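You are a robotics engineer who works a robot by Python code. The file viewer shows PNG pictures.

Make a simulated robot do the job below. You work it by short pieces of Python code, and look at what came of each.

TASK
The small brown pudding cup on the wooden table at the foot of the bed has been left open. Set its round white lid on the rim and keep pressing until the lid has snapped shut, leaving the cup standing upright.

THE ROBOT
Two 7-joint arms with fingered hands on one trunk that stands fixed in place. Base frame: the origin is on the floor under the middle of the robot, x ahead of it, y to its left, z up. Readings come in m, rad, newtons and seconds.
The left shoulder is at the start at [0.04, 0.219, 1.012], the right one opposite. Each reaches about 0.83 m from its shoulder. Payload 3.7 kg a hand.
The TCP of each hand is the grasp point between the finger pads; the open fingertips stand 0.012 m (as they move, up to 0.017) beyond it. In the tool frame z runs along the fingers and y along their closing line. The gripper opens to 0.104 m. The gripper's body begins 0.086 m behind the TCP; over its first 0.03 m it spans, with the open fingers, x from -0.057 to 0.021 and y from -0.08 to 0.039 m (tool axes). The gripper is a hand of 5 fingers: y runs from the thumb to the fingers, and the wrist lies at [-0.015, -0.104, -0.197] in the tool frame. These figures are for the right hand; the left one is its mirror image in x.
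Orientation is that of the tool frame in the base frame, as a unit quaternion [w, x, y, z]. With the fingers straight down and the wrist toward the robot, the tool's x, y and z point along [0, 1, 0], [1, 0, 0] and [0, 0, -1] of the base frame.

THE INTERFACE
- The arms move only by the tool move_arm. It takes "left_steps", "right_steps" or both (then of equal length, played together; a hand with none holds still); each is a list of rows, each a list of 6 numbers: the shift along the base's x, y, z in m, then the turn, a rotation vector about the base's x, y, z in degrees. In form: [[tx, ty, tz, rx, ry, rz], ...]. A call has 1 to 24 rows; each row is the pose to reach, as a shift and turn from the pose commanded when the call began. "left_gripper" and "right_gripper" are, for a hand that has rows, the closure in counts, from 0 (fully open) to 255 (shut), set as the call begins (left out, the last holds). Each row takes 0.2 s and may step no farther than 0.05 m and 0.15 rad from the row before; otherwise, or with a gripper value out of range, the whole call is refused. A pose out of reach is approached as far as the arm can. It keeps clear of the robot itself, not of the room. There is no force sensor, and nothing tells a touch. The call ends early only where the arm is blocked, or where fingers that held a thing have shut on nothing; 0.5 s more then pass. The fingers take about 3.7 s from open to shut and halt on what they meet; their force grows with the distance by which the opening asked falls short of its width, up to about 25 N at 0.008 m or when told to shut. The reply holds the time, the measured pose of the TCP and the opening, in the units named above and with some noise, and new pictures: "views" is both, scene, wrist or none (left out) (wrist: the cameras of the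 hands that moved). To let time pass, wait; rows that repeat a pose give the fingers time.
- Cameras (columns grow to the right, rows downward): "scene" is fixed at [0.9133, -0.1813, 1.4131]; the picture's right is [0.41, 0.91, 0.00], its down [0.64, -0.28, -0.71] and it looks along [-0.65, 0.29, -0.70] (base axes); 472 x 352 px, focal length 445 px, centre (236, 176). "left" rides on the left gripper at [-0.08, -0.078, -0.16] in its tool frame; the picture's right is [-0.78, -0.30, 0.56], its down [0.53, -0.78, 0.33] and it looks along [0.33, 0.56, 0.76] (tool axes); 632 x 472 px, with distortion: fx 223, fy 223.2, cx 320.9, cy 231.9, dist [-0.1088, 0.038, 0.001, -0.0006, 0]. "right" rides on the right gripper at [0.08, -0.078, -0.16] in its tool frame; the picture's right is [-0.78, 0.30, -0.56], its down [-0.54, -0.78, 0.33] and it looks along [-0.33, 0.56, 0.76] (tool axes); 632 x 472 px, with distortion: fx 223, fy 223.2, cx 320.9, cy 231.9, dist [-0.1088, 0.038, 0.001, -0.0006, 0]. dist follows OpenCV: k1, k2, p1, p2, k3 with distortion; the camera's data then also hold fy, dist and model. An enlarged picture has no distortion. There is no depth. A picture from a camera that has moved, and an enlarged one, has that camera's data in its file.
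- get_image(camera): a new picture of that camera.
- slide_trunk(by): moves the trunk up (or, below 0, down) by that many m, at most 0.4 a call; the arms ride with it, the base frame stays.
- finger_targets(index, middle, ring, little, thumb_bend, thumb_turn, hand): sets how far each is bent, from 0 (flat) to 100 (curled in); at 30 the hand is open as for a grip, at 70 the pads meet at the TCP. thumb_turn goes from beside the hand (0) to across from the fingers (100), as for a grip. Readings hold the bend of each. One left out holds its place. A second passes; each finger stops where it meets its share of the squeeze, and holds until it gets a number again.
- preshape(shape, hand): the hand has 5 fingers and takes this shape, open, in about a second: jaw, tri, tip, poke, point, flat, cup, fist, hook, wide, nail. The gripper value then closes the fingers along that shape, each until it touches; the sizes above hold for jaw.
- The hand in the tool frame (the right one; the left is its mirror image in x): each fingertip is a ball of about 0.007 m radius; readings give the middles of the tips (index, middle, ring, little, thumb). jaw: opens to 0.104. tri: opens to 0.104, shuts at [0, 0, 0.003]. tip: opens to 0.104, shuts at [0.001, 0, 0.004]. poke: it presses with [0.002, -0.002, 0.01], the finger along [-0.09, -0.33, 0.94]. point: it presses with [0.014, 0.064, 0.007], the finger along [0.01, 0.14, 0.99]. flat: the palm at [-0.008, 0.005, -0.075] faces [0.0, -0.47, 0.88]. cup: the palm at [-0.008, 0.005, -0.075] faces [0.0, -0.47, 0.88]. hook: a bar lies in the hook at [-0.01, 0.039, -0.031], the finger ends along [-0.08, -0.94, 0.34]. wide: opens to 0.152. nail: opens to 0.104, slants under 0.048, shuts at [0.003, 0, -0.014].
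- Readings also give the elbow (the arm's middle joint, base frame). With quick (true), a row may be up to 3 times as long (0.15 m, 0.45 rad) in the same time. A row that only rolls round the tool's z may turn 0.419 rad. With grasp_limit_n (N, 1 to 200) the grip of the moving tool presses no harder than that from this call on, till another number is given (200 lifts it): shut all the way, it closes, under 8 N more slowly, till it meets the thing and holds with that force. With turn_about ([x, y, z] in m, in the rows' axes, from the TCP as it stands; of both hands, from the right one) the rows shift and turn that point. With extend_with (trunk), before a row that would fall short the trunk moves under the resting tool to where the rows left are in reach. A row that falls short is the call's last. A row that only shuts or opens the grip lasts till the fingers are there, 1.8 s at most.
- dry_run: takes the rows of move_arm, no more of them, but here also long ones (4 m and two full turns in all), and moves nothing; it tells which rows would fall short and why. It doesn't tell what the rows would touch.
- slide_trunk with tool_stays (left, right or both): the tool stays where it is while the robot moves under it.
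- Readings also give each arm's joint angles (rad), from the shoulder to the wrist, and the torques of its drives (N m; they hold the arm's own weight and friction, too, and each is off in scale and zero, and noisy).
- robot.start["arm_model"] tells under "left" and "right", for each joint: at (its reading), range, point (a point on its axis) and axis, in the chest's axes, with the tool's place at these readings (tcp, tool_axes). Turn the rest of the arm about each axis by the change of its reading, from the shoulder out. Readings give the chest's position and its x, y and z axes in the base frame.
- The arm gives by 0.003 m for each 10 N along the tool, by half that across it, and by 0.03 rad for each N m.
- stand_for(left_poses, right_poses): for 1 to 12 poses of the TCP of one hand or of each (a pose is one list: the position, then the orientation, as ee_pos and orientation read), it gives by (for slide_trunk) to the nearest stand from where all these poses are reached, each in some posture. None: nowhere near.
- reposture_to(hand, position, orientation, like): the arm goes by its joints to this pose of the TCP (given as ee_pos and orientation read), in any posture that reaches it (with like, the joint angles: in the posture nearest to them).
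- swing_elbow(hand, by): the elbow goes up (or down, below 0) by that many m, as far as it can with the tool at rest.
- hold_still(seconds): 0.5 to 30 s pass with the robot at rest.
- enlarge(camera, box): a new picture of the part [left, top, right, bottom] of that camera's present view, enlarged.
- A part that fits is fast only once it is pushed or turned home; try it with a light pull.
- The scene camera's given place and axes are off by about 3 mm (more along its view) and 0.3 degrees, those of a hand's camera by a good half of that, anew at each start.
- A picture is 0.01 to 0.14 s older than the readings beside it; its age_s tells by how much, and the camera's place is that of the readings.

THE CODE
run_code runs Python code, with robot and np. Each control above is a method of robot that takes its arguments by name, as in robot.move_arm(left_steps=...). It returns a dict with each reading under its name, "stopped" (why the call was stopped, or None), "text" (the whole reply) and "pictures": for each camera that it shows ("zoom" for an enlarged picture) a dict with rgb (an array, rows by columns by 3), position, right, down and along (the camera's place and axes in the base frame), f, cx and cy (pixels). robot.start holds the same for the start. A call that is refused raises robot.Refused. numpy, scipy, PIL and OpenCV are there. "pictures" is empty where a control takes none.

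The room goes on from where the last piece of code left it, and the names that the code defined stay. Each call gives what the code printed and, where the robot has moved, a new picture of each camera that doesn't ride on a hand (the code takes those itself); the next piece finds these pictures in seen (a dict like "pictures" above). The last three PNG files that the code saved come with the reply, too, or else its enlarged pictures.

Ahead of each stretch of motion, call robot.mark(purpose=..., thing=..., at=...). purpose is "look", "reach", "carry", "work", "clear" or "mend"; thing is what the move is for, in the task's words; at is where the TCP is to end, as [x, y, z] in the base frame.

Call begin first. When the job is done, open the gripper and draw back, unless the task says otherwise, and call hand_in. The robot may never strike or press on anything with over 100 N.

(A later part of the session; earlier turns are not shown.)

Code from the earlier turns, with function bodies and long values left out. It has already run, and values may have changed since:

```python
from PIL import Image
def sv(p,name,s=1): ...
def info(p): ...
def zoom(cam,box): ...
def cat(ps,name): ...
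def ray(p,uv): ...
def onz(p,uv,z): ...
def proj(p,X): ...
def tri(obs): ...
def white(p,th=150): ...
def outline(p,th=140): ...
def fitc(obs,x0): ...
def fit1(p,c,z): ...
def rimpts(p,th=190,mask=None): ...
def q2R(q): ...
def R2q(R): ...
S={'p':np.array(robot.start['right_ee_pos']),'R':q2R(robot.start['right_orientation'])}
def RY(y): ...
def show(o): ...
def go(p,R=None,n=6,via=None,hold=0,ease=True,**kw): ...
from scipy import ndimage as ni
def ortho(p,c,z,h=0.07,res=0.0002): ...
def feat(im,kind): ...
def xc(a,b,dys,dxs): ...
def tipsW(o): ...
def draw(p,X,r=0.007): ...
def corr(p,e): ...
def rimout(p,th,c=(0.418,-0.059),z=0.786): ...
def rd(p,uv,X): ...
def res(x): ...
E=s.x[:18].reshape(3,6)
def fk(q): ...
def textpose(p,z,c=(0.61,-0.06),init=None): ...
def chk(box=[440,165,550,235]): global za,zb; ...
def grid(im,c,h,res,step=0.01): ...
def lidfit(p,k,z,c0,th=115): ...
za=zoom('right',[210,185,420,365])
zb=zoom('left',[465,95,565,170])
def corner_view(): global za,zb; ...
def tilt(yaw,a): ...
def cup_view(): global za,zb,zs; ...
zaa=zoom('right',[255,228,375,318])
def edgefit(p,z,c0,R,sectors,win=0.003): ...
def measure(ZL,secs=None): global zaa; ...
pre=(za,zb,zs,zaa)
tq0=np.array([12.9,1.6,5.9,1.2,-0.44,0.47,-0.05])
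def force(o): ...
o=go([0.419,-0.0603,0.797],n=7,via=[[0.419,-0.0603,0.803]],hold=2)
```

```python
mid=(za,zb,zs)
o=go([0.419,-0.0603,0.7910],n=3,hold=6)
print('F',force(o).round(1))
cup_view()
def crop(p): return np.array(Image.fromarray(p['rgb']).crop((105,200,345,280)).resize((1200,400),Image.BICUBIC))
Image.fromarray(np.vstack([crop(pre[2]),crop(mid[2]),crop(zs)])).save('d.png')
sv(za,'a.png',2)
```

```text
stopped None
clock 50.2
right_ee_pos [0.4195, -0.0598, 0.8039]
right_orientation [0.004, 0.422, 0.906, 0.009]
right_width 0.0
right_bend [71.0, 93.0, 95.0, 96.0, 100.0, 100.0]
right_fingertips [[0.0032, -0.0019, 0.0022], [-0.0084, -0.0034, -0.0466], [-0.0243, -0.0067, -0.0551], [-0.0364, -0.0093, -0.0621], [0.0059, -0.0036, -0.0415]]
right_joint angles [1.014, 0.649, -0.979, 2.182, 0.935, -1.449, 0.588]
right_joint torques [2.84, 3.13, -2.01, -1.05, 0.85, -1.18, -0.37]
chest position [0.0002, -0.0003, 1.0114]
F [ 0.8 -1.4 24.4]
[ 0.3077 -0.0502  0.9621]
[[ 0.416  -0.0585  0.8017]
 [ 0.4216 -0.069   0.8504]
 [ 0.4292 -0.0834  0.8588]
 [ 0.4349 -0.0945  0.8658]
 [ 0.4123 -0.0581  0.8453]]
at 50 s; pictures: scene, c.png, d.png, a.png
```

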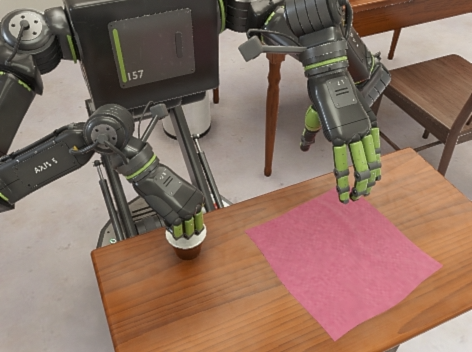

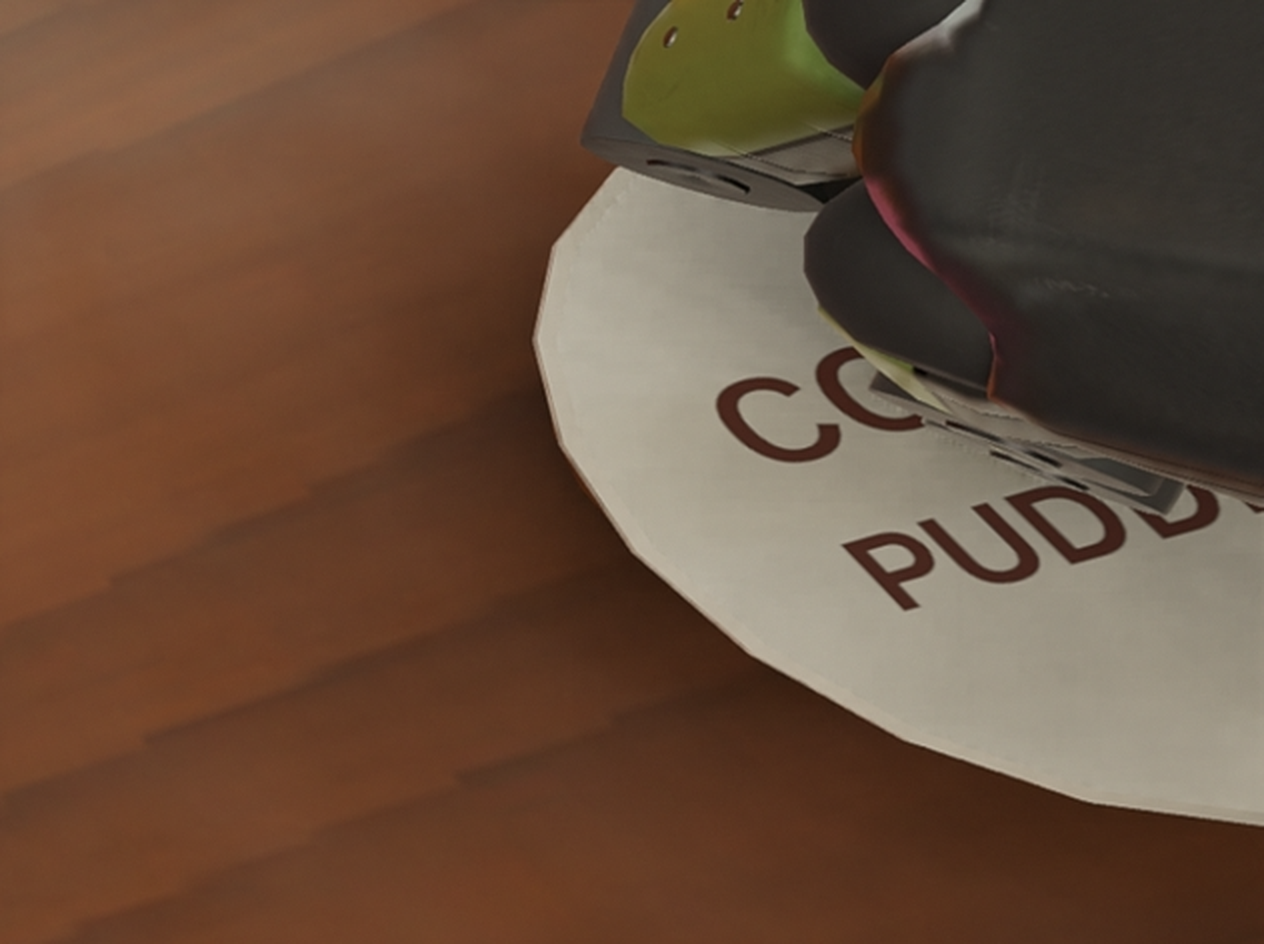

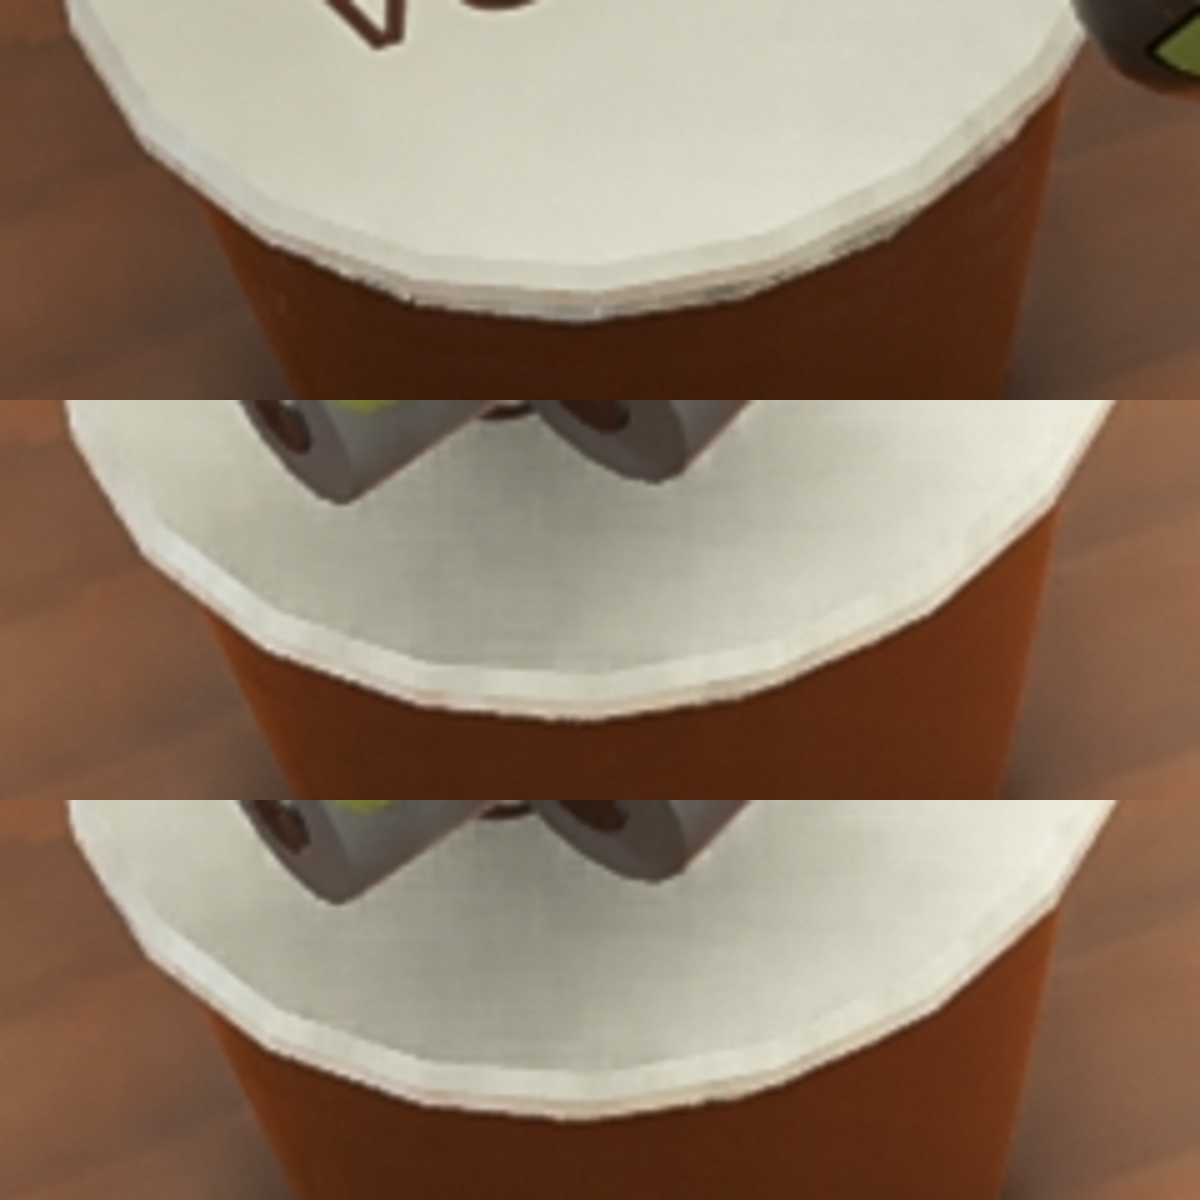

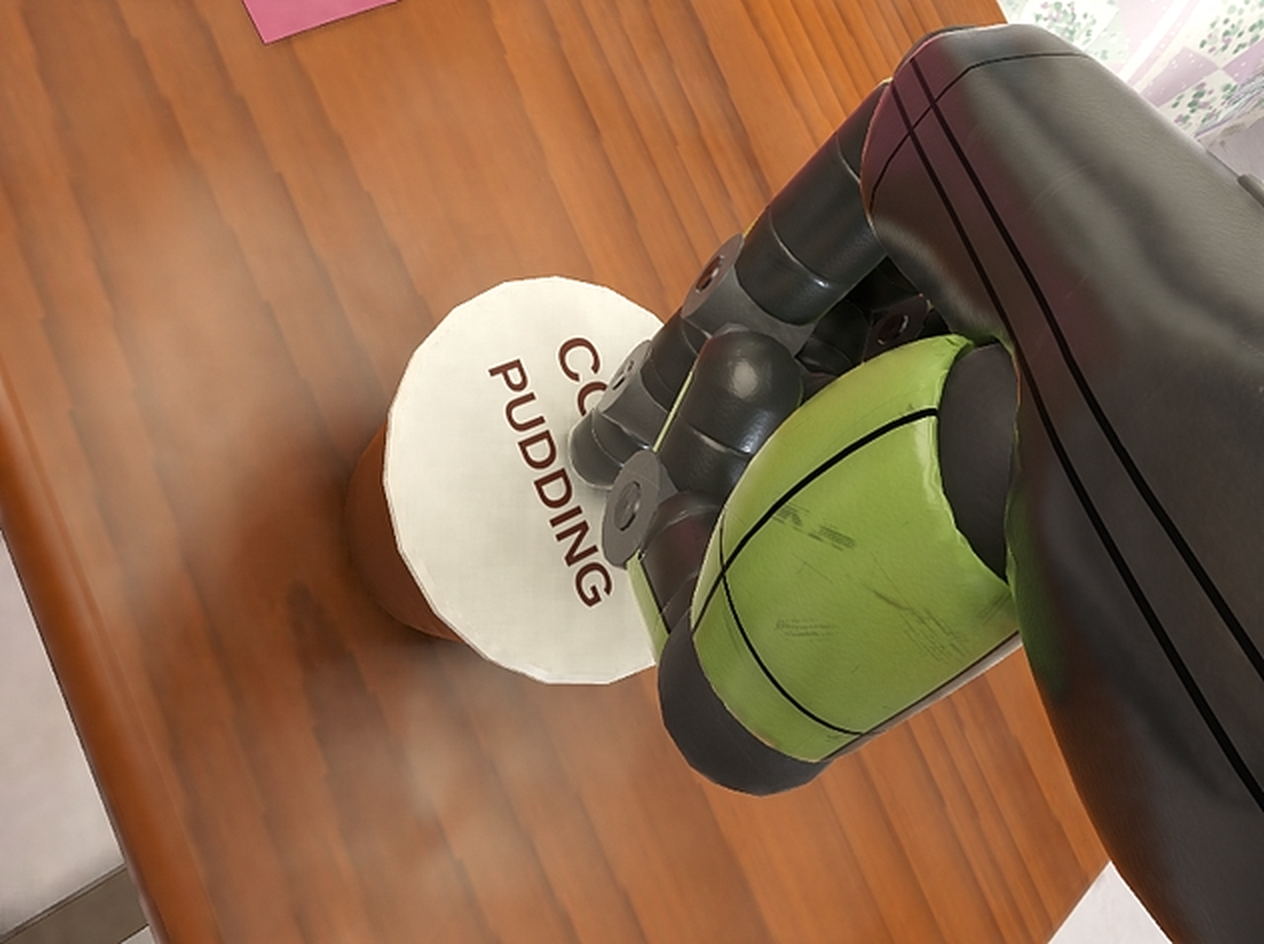

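```python
robot.mark(purpose='reach',thing='round white lid',at=[0.4175,-0.0603,0.7955])
o=go([0.4175,-0.0600,0.822],tilt(40,0.8),n=4)
o=robot.preshape(shape='tri',hand='right');show(o)
```

```text
stopped None
clock 51.3
right_ee_pos [0.418, -0.0599, 0.8209]
right_orientation [0.001, 0.423, 0.906, 0.006]
right_width 0.0
right_bend [70.0, 93.0, 95.0, 96.0, 100.0, 100.0]
right_fingertips [[0.0019, 0.0022, 0.0041], [-0.0084, -0.0034, -0.0466], [-0.0243, -0.0067, -0.0551], [-0.0364, -0.0093, -0.0621], [0.0059, -0.0036, -0.0415]]
right_joint angles [1.054, 0.644, -0.953, 2.197, 0.986, -1.496, 0.604]
right_joint torques [13.91, 0.94, 5.62, 0.66, -0.43, 0.38, -0.07]
chest position [0.002, 0.0007, 1.012]
stopped None
clock 52.2
right_ee_pos [0.4183, -0.0598, 0.8207]
right_orientation [0.001, 0.423, 0.906, 0.005]
right_width 0.0948
right_bend [32.0, 34.0, 95.0, 96.0, 33.0, 97.0]
right_fingertips [[0.0073, 0.057, 0.0033], [-0.0091, 0.0527, 0.0047], [-0.0243, -0.0067, -0.0551], [-0.0364, -0.0093, -0.0621], [0.0012, -0.057, 0.0023]]
right_joint angles [1.054, 0.644, -0.955, 2.196, 0.986, -1.496, 0.604]
right_joint torques [13.42, 1.37, 6.09, 1.06, -0.45, 0.47, -0.04]
chest position [0.0021, 0.0007, 1.012]
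at 53 s; pictures: scene
```

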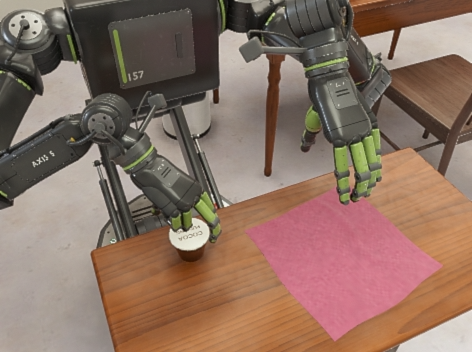

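```python
cup_view()
zaa=zoom('right',[255,218,375,308])
c=(0.42,-0.057)
Image.fromarray(np.hstack([grid(ortho(corr(p,E[k]),c,0.7915,h=0.05,res=0.0002)[:500,:500],c,0.05,0.0002) for p,k in ((za,2),(zs,0),(zb,1))])).save('c.png')
```

```text
[ 0.3061 -0.0509  0.9809]
[[ 0.4185 -0.057   0.8168]
 [ 0.4205 -0.069   0.8674]
 [ 0.4281 -0.0834  0.8758]
 [ 0.4338 -0.0944  0.8828]
 [ 0.4112 -0.0581  0.8624]]
at 58 s; pictures: a.png, b.png, c.png
```

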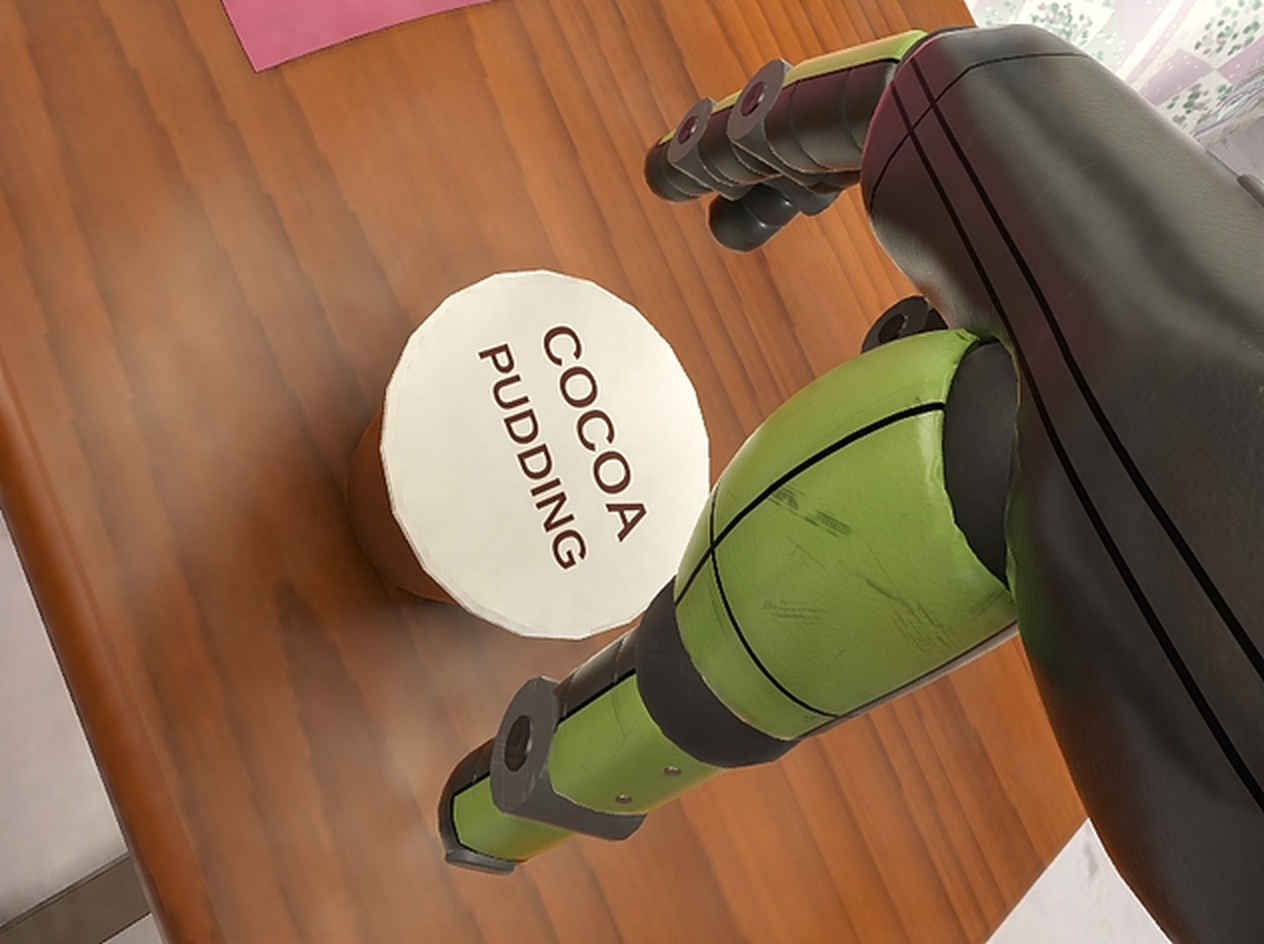

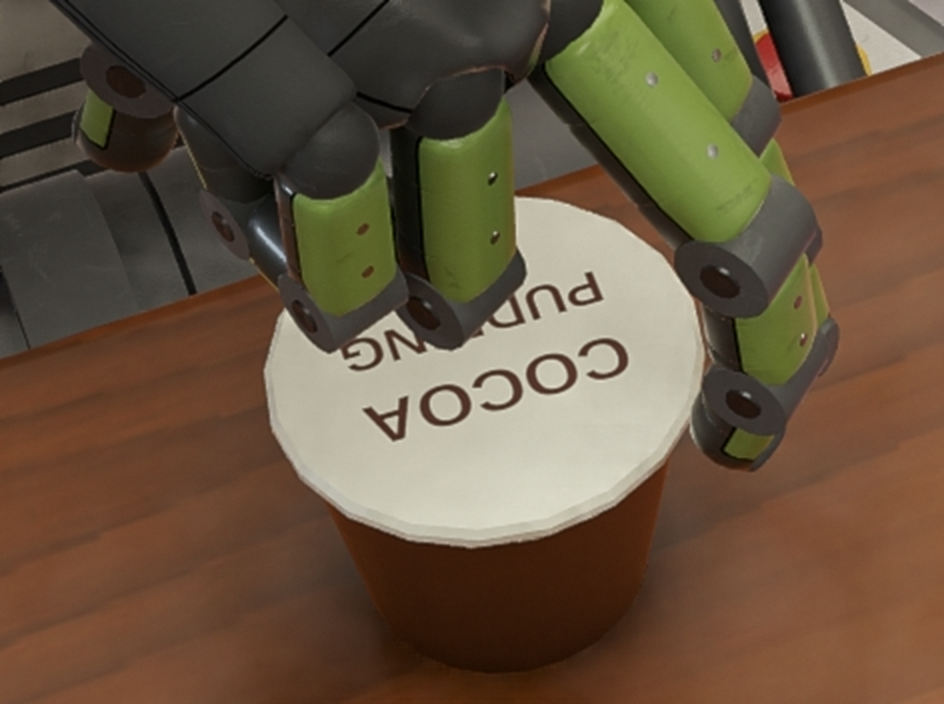

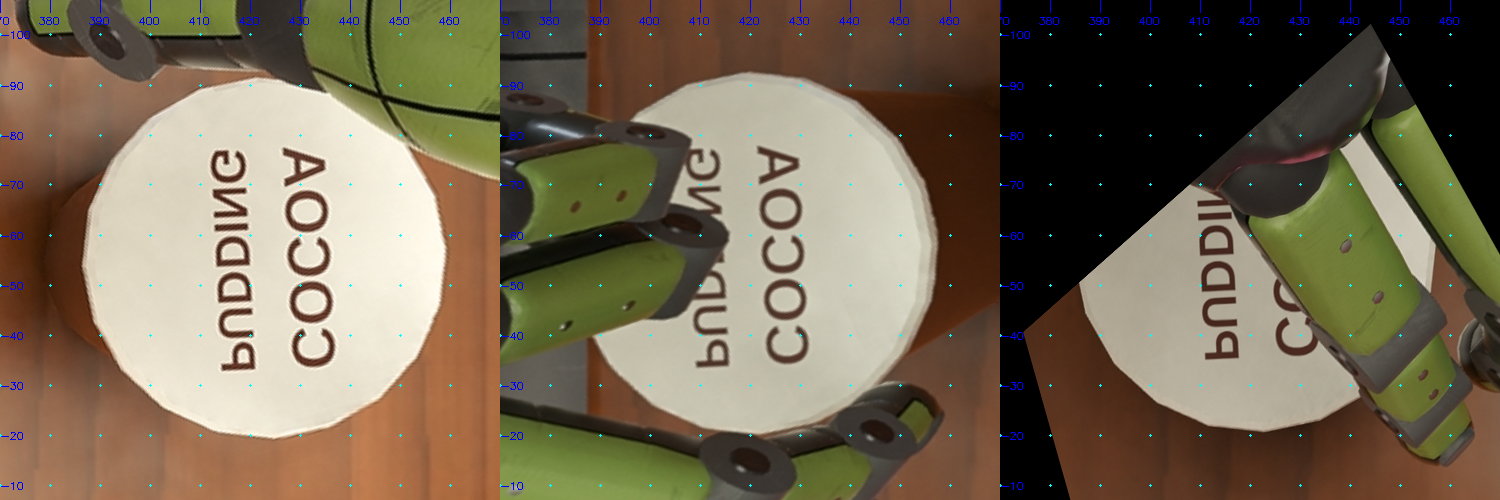

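```python
robot.mark(purpose='reach',thing='round white lid',at=[0.4235,-0.0565,0.7955])
o=go([0.4235,-0.0565,0.7953],n=5,right_gripper=55)
o=go(S['p'],n=1,right_gripper=255,grasp_limit_n=5)
b4=zoom('scene',[145,200,231,265])
robot.mark(purpose='work',thing='round white lid',at=[0.4235,-0.0565,0.803])
o=go([0.4235,-0.0565,0.8035],n=4,hold=1)
cup_view();cat([b4,zs],'d.png')
```

```text
stopped None
clock 59.9
right_ee_pos [0.423, -0.0575, 0.7945]
right_orientation [0.003, 0.422, 0.907, 0.005]
right_width 0.0799
right_bend [39.0, 39.0, 95.0, 96.0, 40.0, 98.0]
right_fingertips [[0.0092, 0.0476, 0.0042], [-0.0093, 0.048, 0.0041], [-0.0243, -0.0067, -0.0551], [-0.0355, -0.0079, -0.0617], [-0.0001, -0.049, 0.0029]]
right_joint angles [1.002, 0.639, -0.991, 2.173, 0.913, -1.443, 0.585]
right_joint torques [13.03, 1.14, 5.98, 1.37, -0.49, 0.51, -0.05]
chest position [0.0021, 0.0007, 1.012]
stopped None
clock 61.2
right_ee_pos [0.4228, -0.0575, 0.7946]
right_orientation [0.003, 0.422, 0.907, 0.005]
right_width 0.0652
right_bend [44.0, 44.0, 98.0, 99.0, 46.0, 99.0]
right_fingertips [[0.0093, 0.0411, 0.004], [-0.009, 0.0411, 0.0036], [-0.0249, -0.007, -0.0591], [-0.0368, -0.0083, -0.0652], [0.0007, -0.0407, 0.0022]]
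right_joint angles [1.002, 0.639, -0.991, 2.173, 0.913, -1.443, 0.585]
right_joint torques [13.65, 1.59, 6.24, 1.27, -0.47, 0.47, -0.04]
chest position [0.0021, 0.0007, 1.012]
stopped None
clock 62.4
right_ee_pos [0.4244, -0.0567, 0.8028]
right_orientation [0.004, 0.423, 0.906, 0.006]
right_width 0.0652
right_bend [44.0, 44.0, 100.0, 100.0, 46.0, 99.0]
right_fingertips [[0.0093, 0.0411, 0.004], [-0.0094, 0.0402, 0.0031], [-0.0249, -0.0058, -0.0631], [-0.0369, -0.0053, -0.069], [0.0007, -0.0407, 0.0022]]
right_joint angles [1.019, 0.637, -0.981, 2.173, 0.932, -1.457, 0.586]
right_joint torques [14.28, 0.98, 6.57, 1.28, -0.42, 0.49, -0.02]
chest position [0.0022, 0.0007, 1.012]
[ 0.3091 -0.0486  0.9621]
[[ 0.45   -0.0232  0.7994]
 [ 0.4613 -0.0381  0.8003]
 [ 0.4352 -0.08    0.8659]
 [ 0.4432 -0.0889  0.8718]
 [ 0.3928 -0.0823  0.8   ]]
at 62 s; pictures: scene, b.png, c.png, d.png
```

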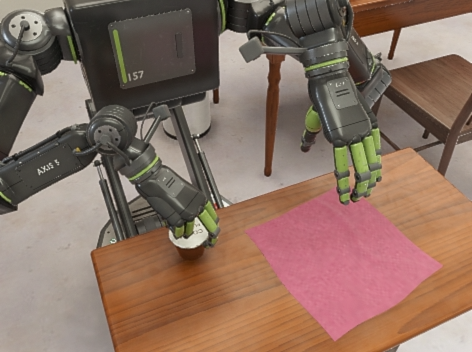

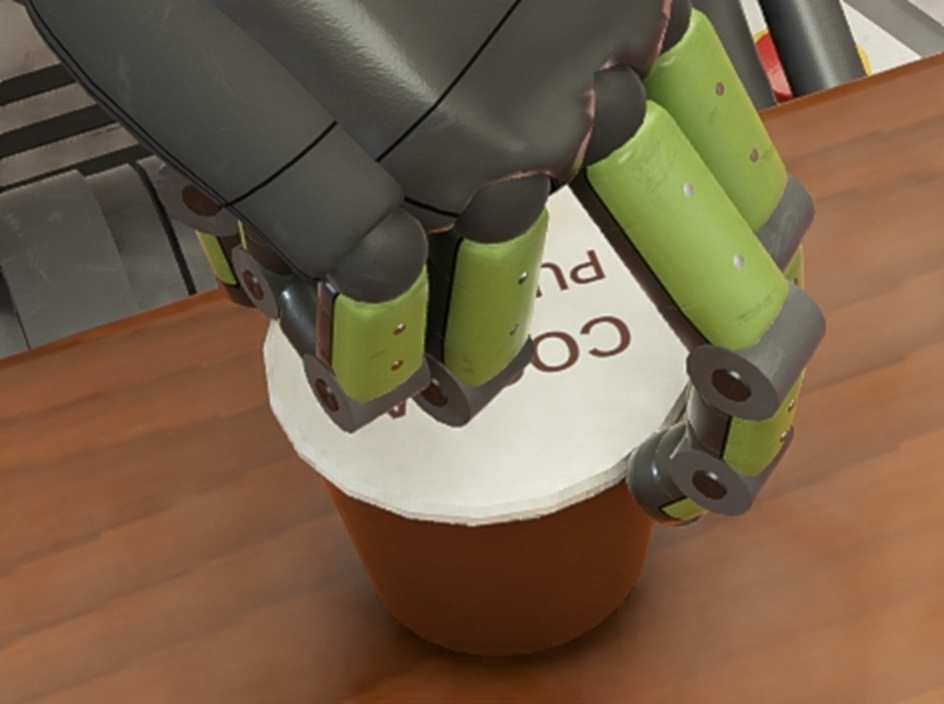

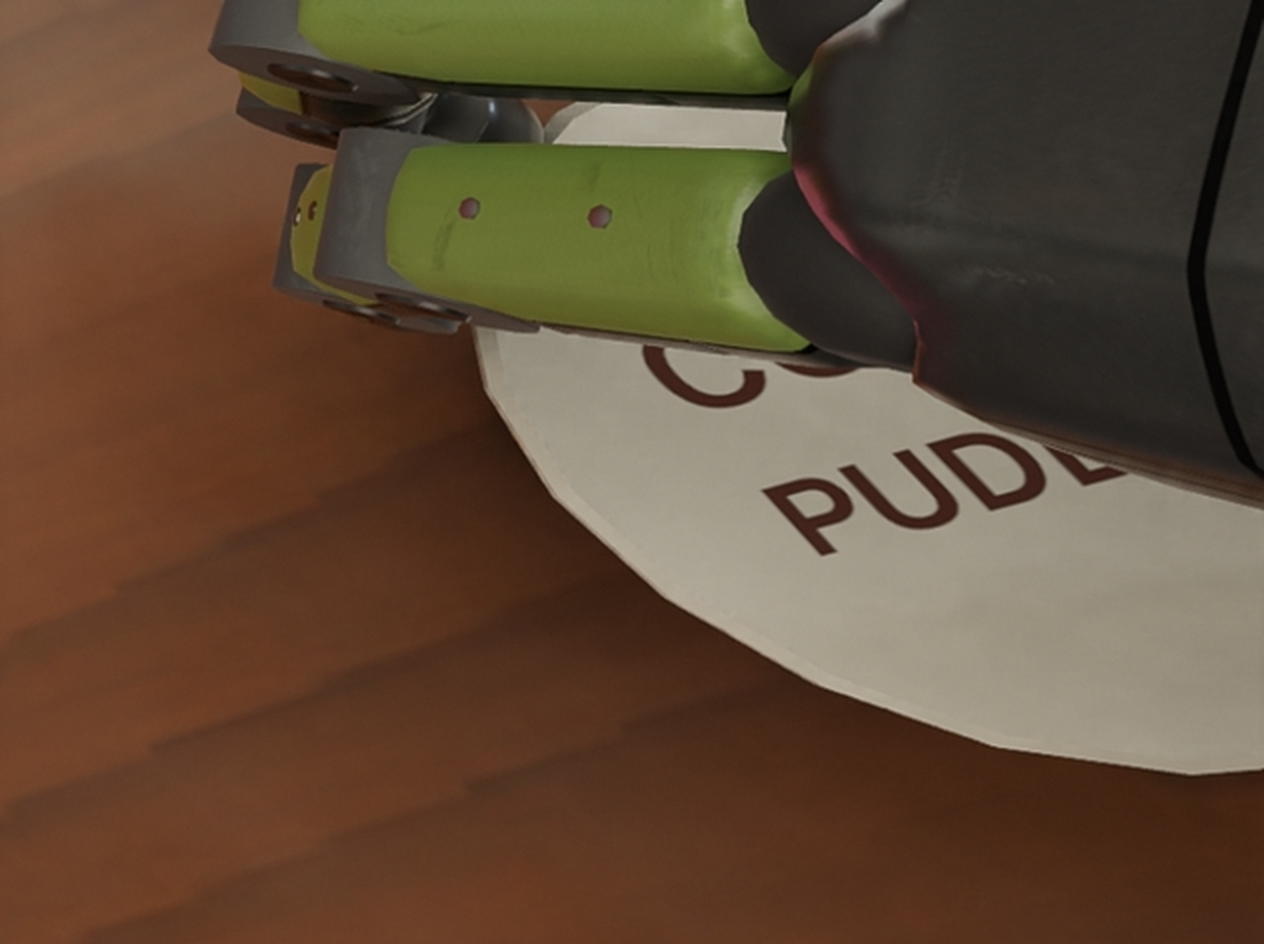

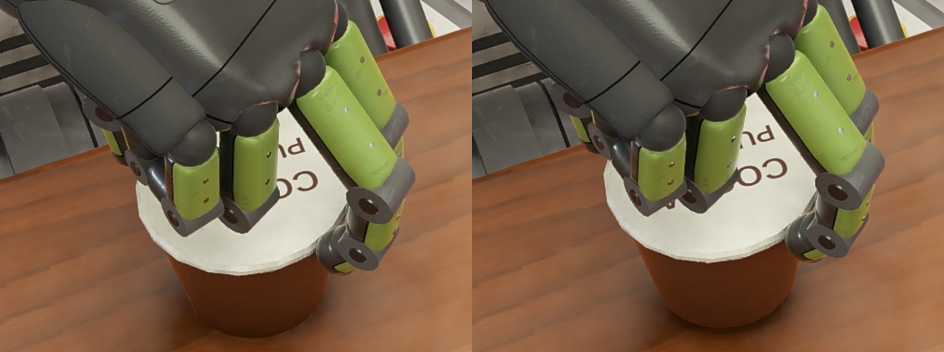

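```python
up=zs
robot.mark(purpose='carry',thing='small brown pudding cup',at=[0.4235,-0.0565,0.7947])
o=go([0.4235,-0.0565,0.7998],n=3,hold=2,right_gripper=255,grasp_limit_n=2)
cup_view();cat([b4,up,zs],'d.png')
def prof(p):
    im=p['rgb'].astype(float);col=ni.gaussian_filter1d(im[:,236:250,2].mean(1),1,order=1);lid=230+np.argmin(col[230:290])
    return lid
print([prof(p) for p in (b4,up,zs)])
Image.fromarray(np.hstack([np.array(Image.fromarray((255*(p['rgb']/255.)**0.6).astype(np.uint8)).crop((190,240,290,350)).resize((500,550),Image.BICUBIC)) for p in (b4,up,zs)])).save('e.png')
```

```text
stopped None
clock 63.6
right_ee_pos [0.4229, -0.0565, 0.8012]
right_orientation [0.005, 0.423, 0.906, 0.004]
right_width 0.0654
right_bend [43.0, 44.0, 98.0, 99.0, 46.0, 99.0]
right_fingertips [[0.0097, 0.0418, 0.0042], [-0.009, 0.0411, 0.004], [-0.0252, -0.0058, -0.0601], [-0.0357, -0.0071, -0.0659], [0.0007, -0.0407, 0.0022]]
right_joint angles [1.012, 0.637, -0.984, 2.171, 0.925, -1.452, 0.585]
right_joint torques [13.85, 1.72, 6.4, 1.47, -0.5, 0.53, -0.04]
chest position [0.0022, 0.0007, 1.012]
[ 0.3112 -0.0462  0.959 ]
[[ 0.4488 -0.0222  0.7974]
 [ 0.4602 -0.037   0.7977]
 [ 0.4339 -0.0797  0.8614]
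 [ 0.4396 -0.0886  0.8672]
 [ 0.3913 -0.0821  0.7985]]
[np.int64(275), np.int64(262), np.int64(268)]
at 64 s; pictures: scene, c.png, d.png, e.png
```

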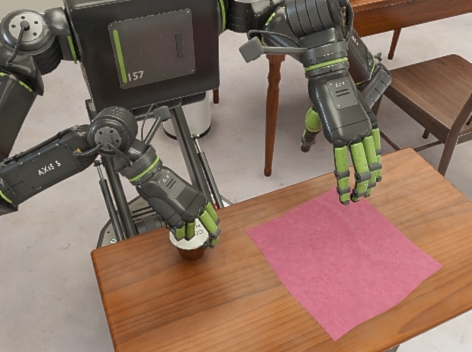

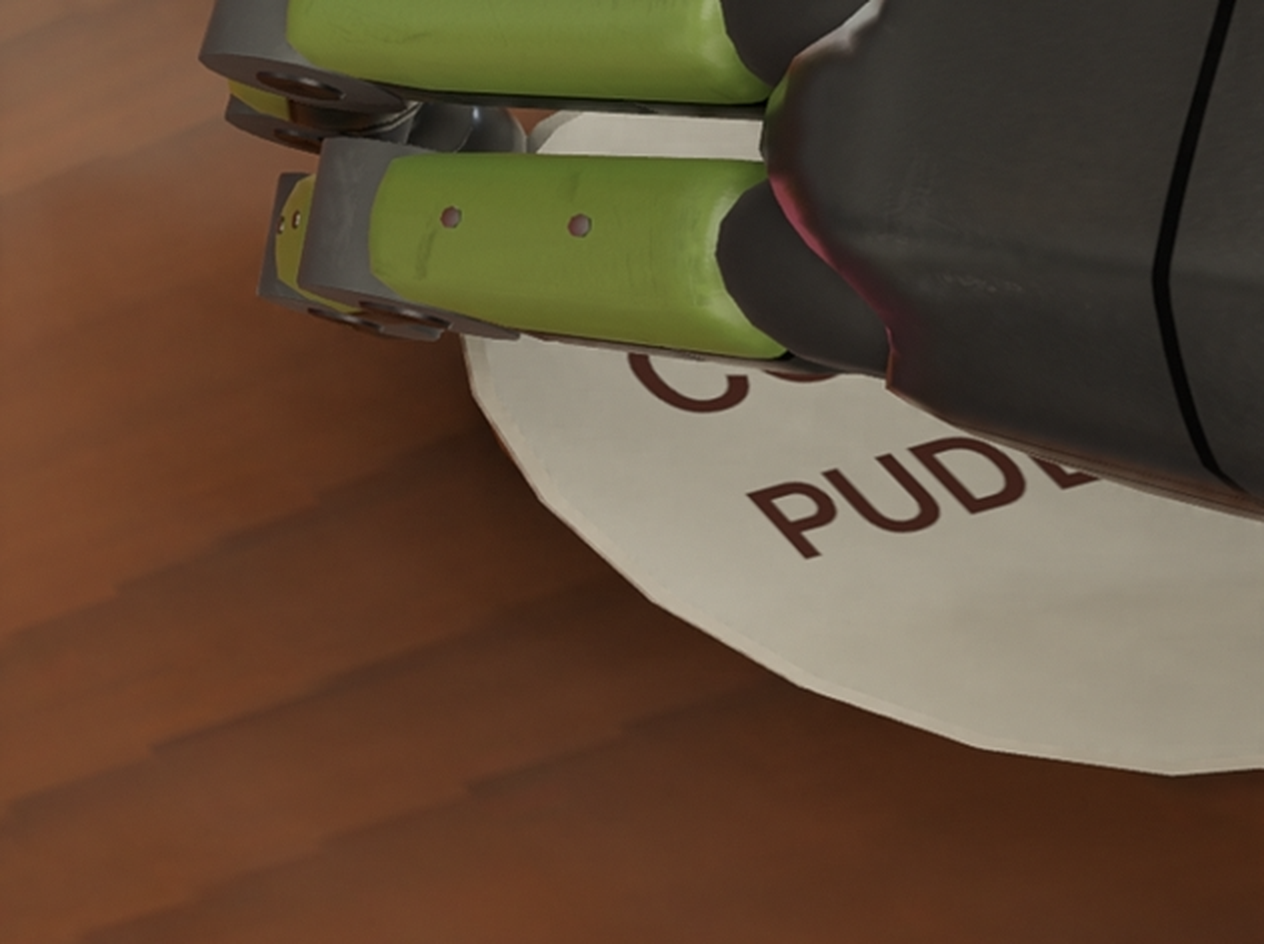

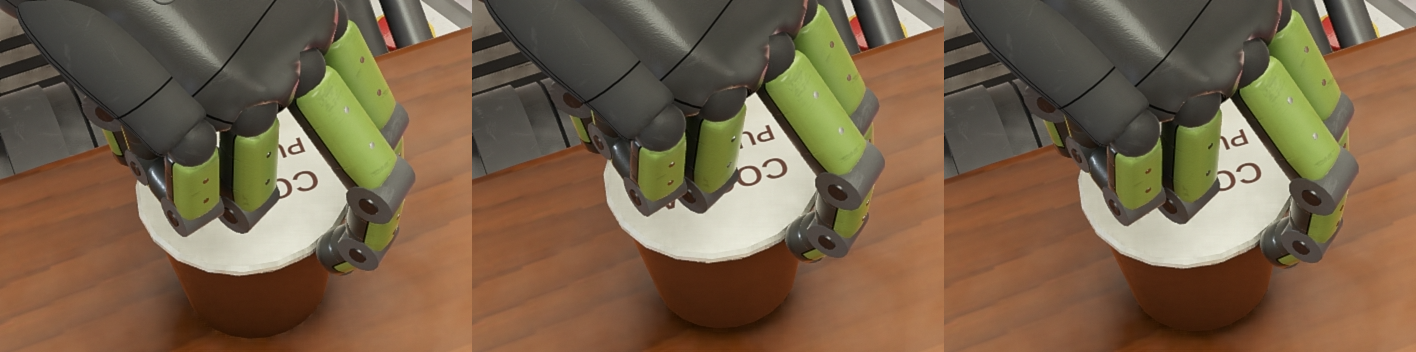

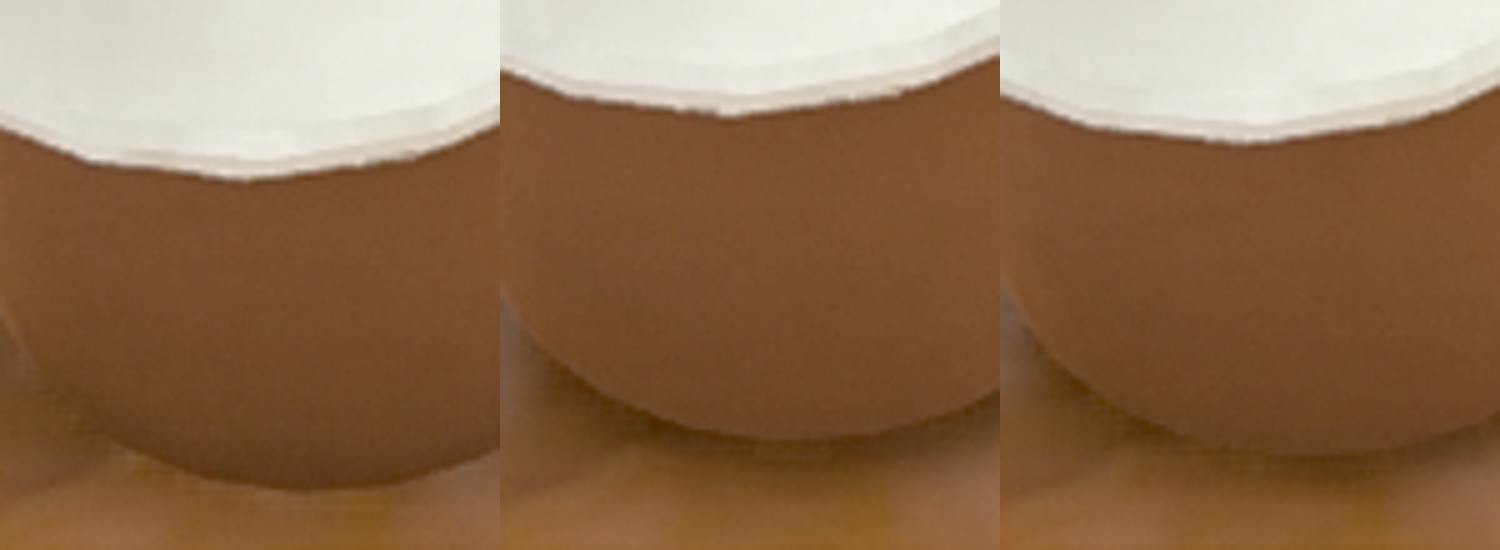

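```python
o=go([0.4235,-0.0565,0.7948],n=3)
robot.mark(purpose='clear',thing='small brown pudding cup',at=[0.43,-0.19,0.92])
o=go(S['p'],n=1,right_gripper=30)
o=go([0.43,-0.19,0.92],RY(30),n=9,via=[[0.4235,-0.0565,0.86],[0.4235,-0.07,0.91]],right_gripper=0)
fin=zoom('scene',[145,200,231,265]);sv(fin,'a.png',2)
```

```text
stopped None
clock 64.4
right_ee_pos [0.4246, -0.057, 0.796]
right_orientation [0.005, 0.423, 0.906, 0.006]
right_width 0.0654
right_bend [44.0, 44.0, 98.0, 99.0, 46.0, 99.0]
right_fingertips [[0.0091, 0.041, 0.0039], [-0.009, 0.0411, 0.004], [-0.0252, -0.0063, -0.0596], [-0.0368, -0.0078, -0.065], [0.0007, -0.0407, 0.0022]]
right_joint angles [1.0, 0.639, -0.991, 2.171, 0.911, -1.442, 0.583]
right_joint torques [13.76, 0.96, 6.01, 1.22, -0.4, 0.47, -0.04]
chest position [0.0021, 0.0007, 1.012]
stopped None
clock 65.6
right_ee_pos [0.4235, -0.0578, 0.7941]
right_orientation [0.004, 0.422, 0.906, 0.004]
right_width 0.0904
right_bend [35.0, 35.0, 96.0, 97.0, 36.0, 98.0]
right_fingertips [[0.0093, 0.0534, 0.0047], [-0.0087, 0.0533, 0.0037], [-0.0236, -0.0071, -0.0556], [-0.036, -0.0079, -0.0625], [-0.0003, -0.0545, 0.0035]]
right_joint angles [0.998, 0.637, -0.991, 2.171, 0.909, -1.442, 0.583]
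right_joint torques [13.3, 1.58, 6.01, 1.38, -0.43, 0.47, -0.05]
chest position [0.0021, 0.0007, 1.012]
stopped None
clock 68.0
right_ee_pos [0.4302, -0.1912, 0.9203]
right_orientation [-0.002, 0.497, 0.867, 0.0]
right_width 0.0973
right_bend [30.0, 30.0, 95.0, 96.0, 34.0, 97.0]
right_fingertips [[0.0095, 0.0596, 0.0028], [-0.0089, 0.0588, 0.0038], [-0.0236, -0.0071, -0.0556], [-0.036, -0.0079, -0.0625], [-0.0008, -0.0589, 0.0017]]
right_joint angles [1.18, 0.932, -0.675, 2.149, 1.335, -1.62, 0.499]
right_joint torques [12.77, 2.23, 5.51, -0.25, -0.45, 0.41, 0.0]
chest position [0.001, -0.0013, 1.0111]
at 69 s; pictures: scene, a.png
```

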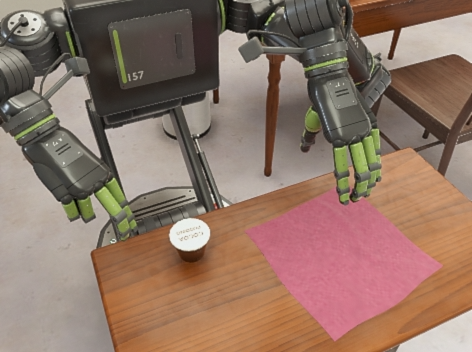

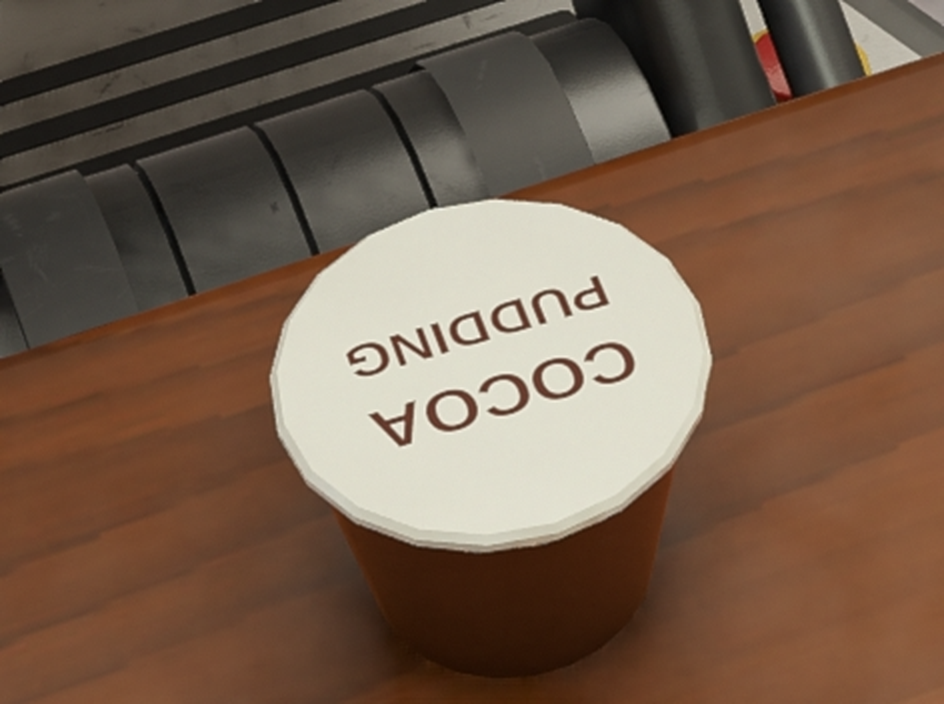

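Request:
hand_in()

```text
Handed in.
```

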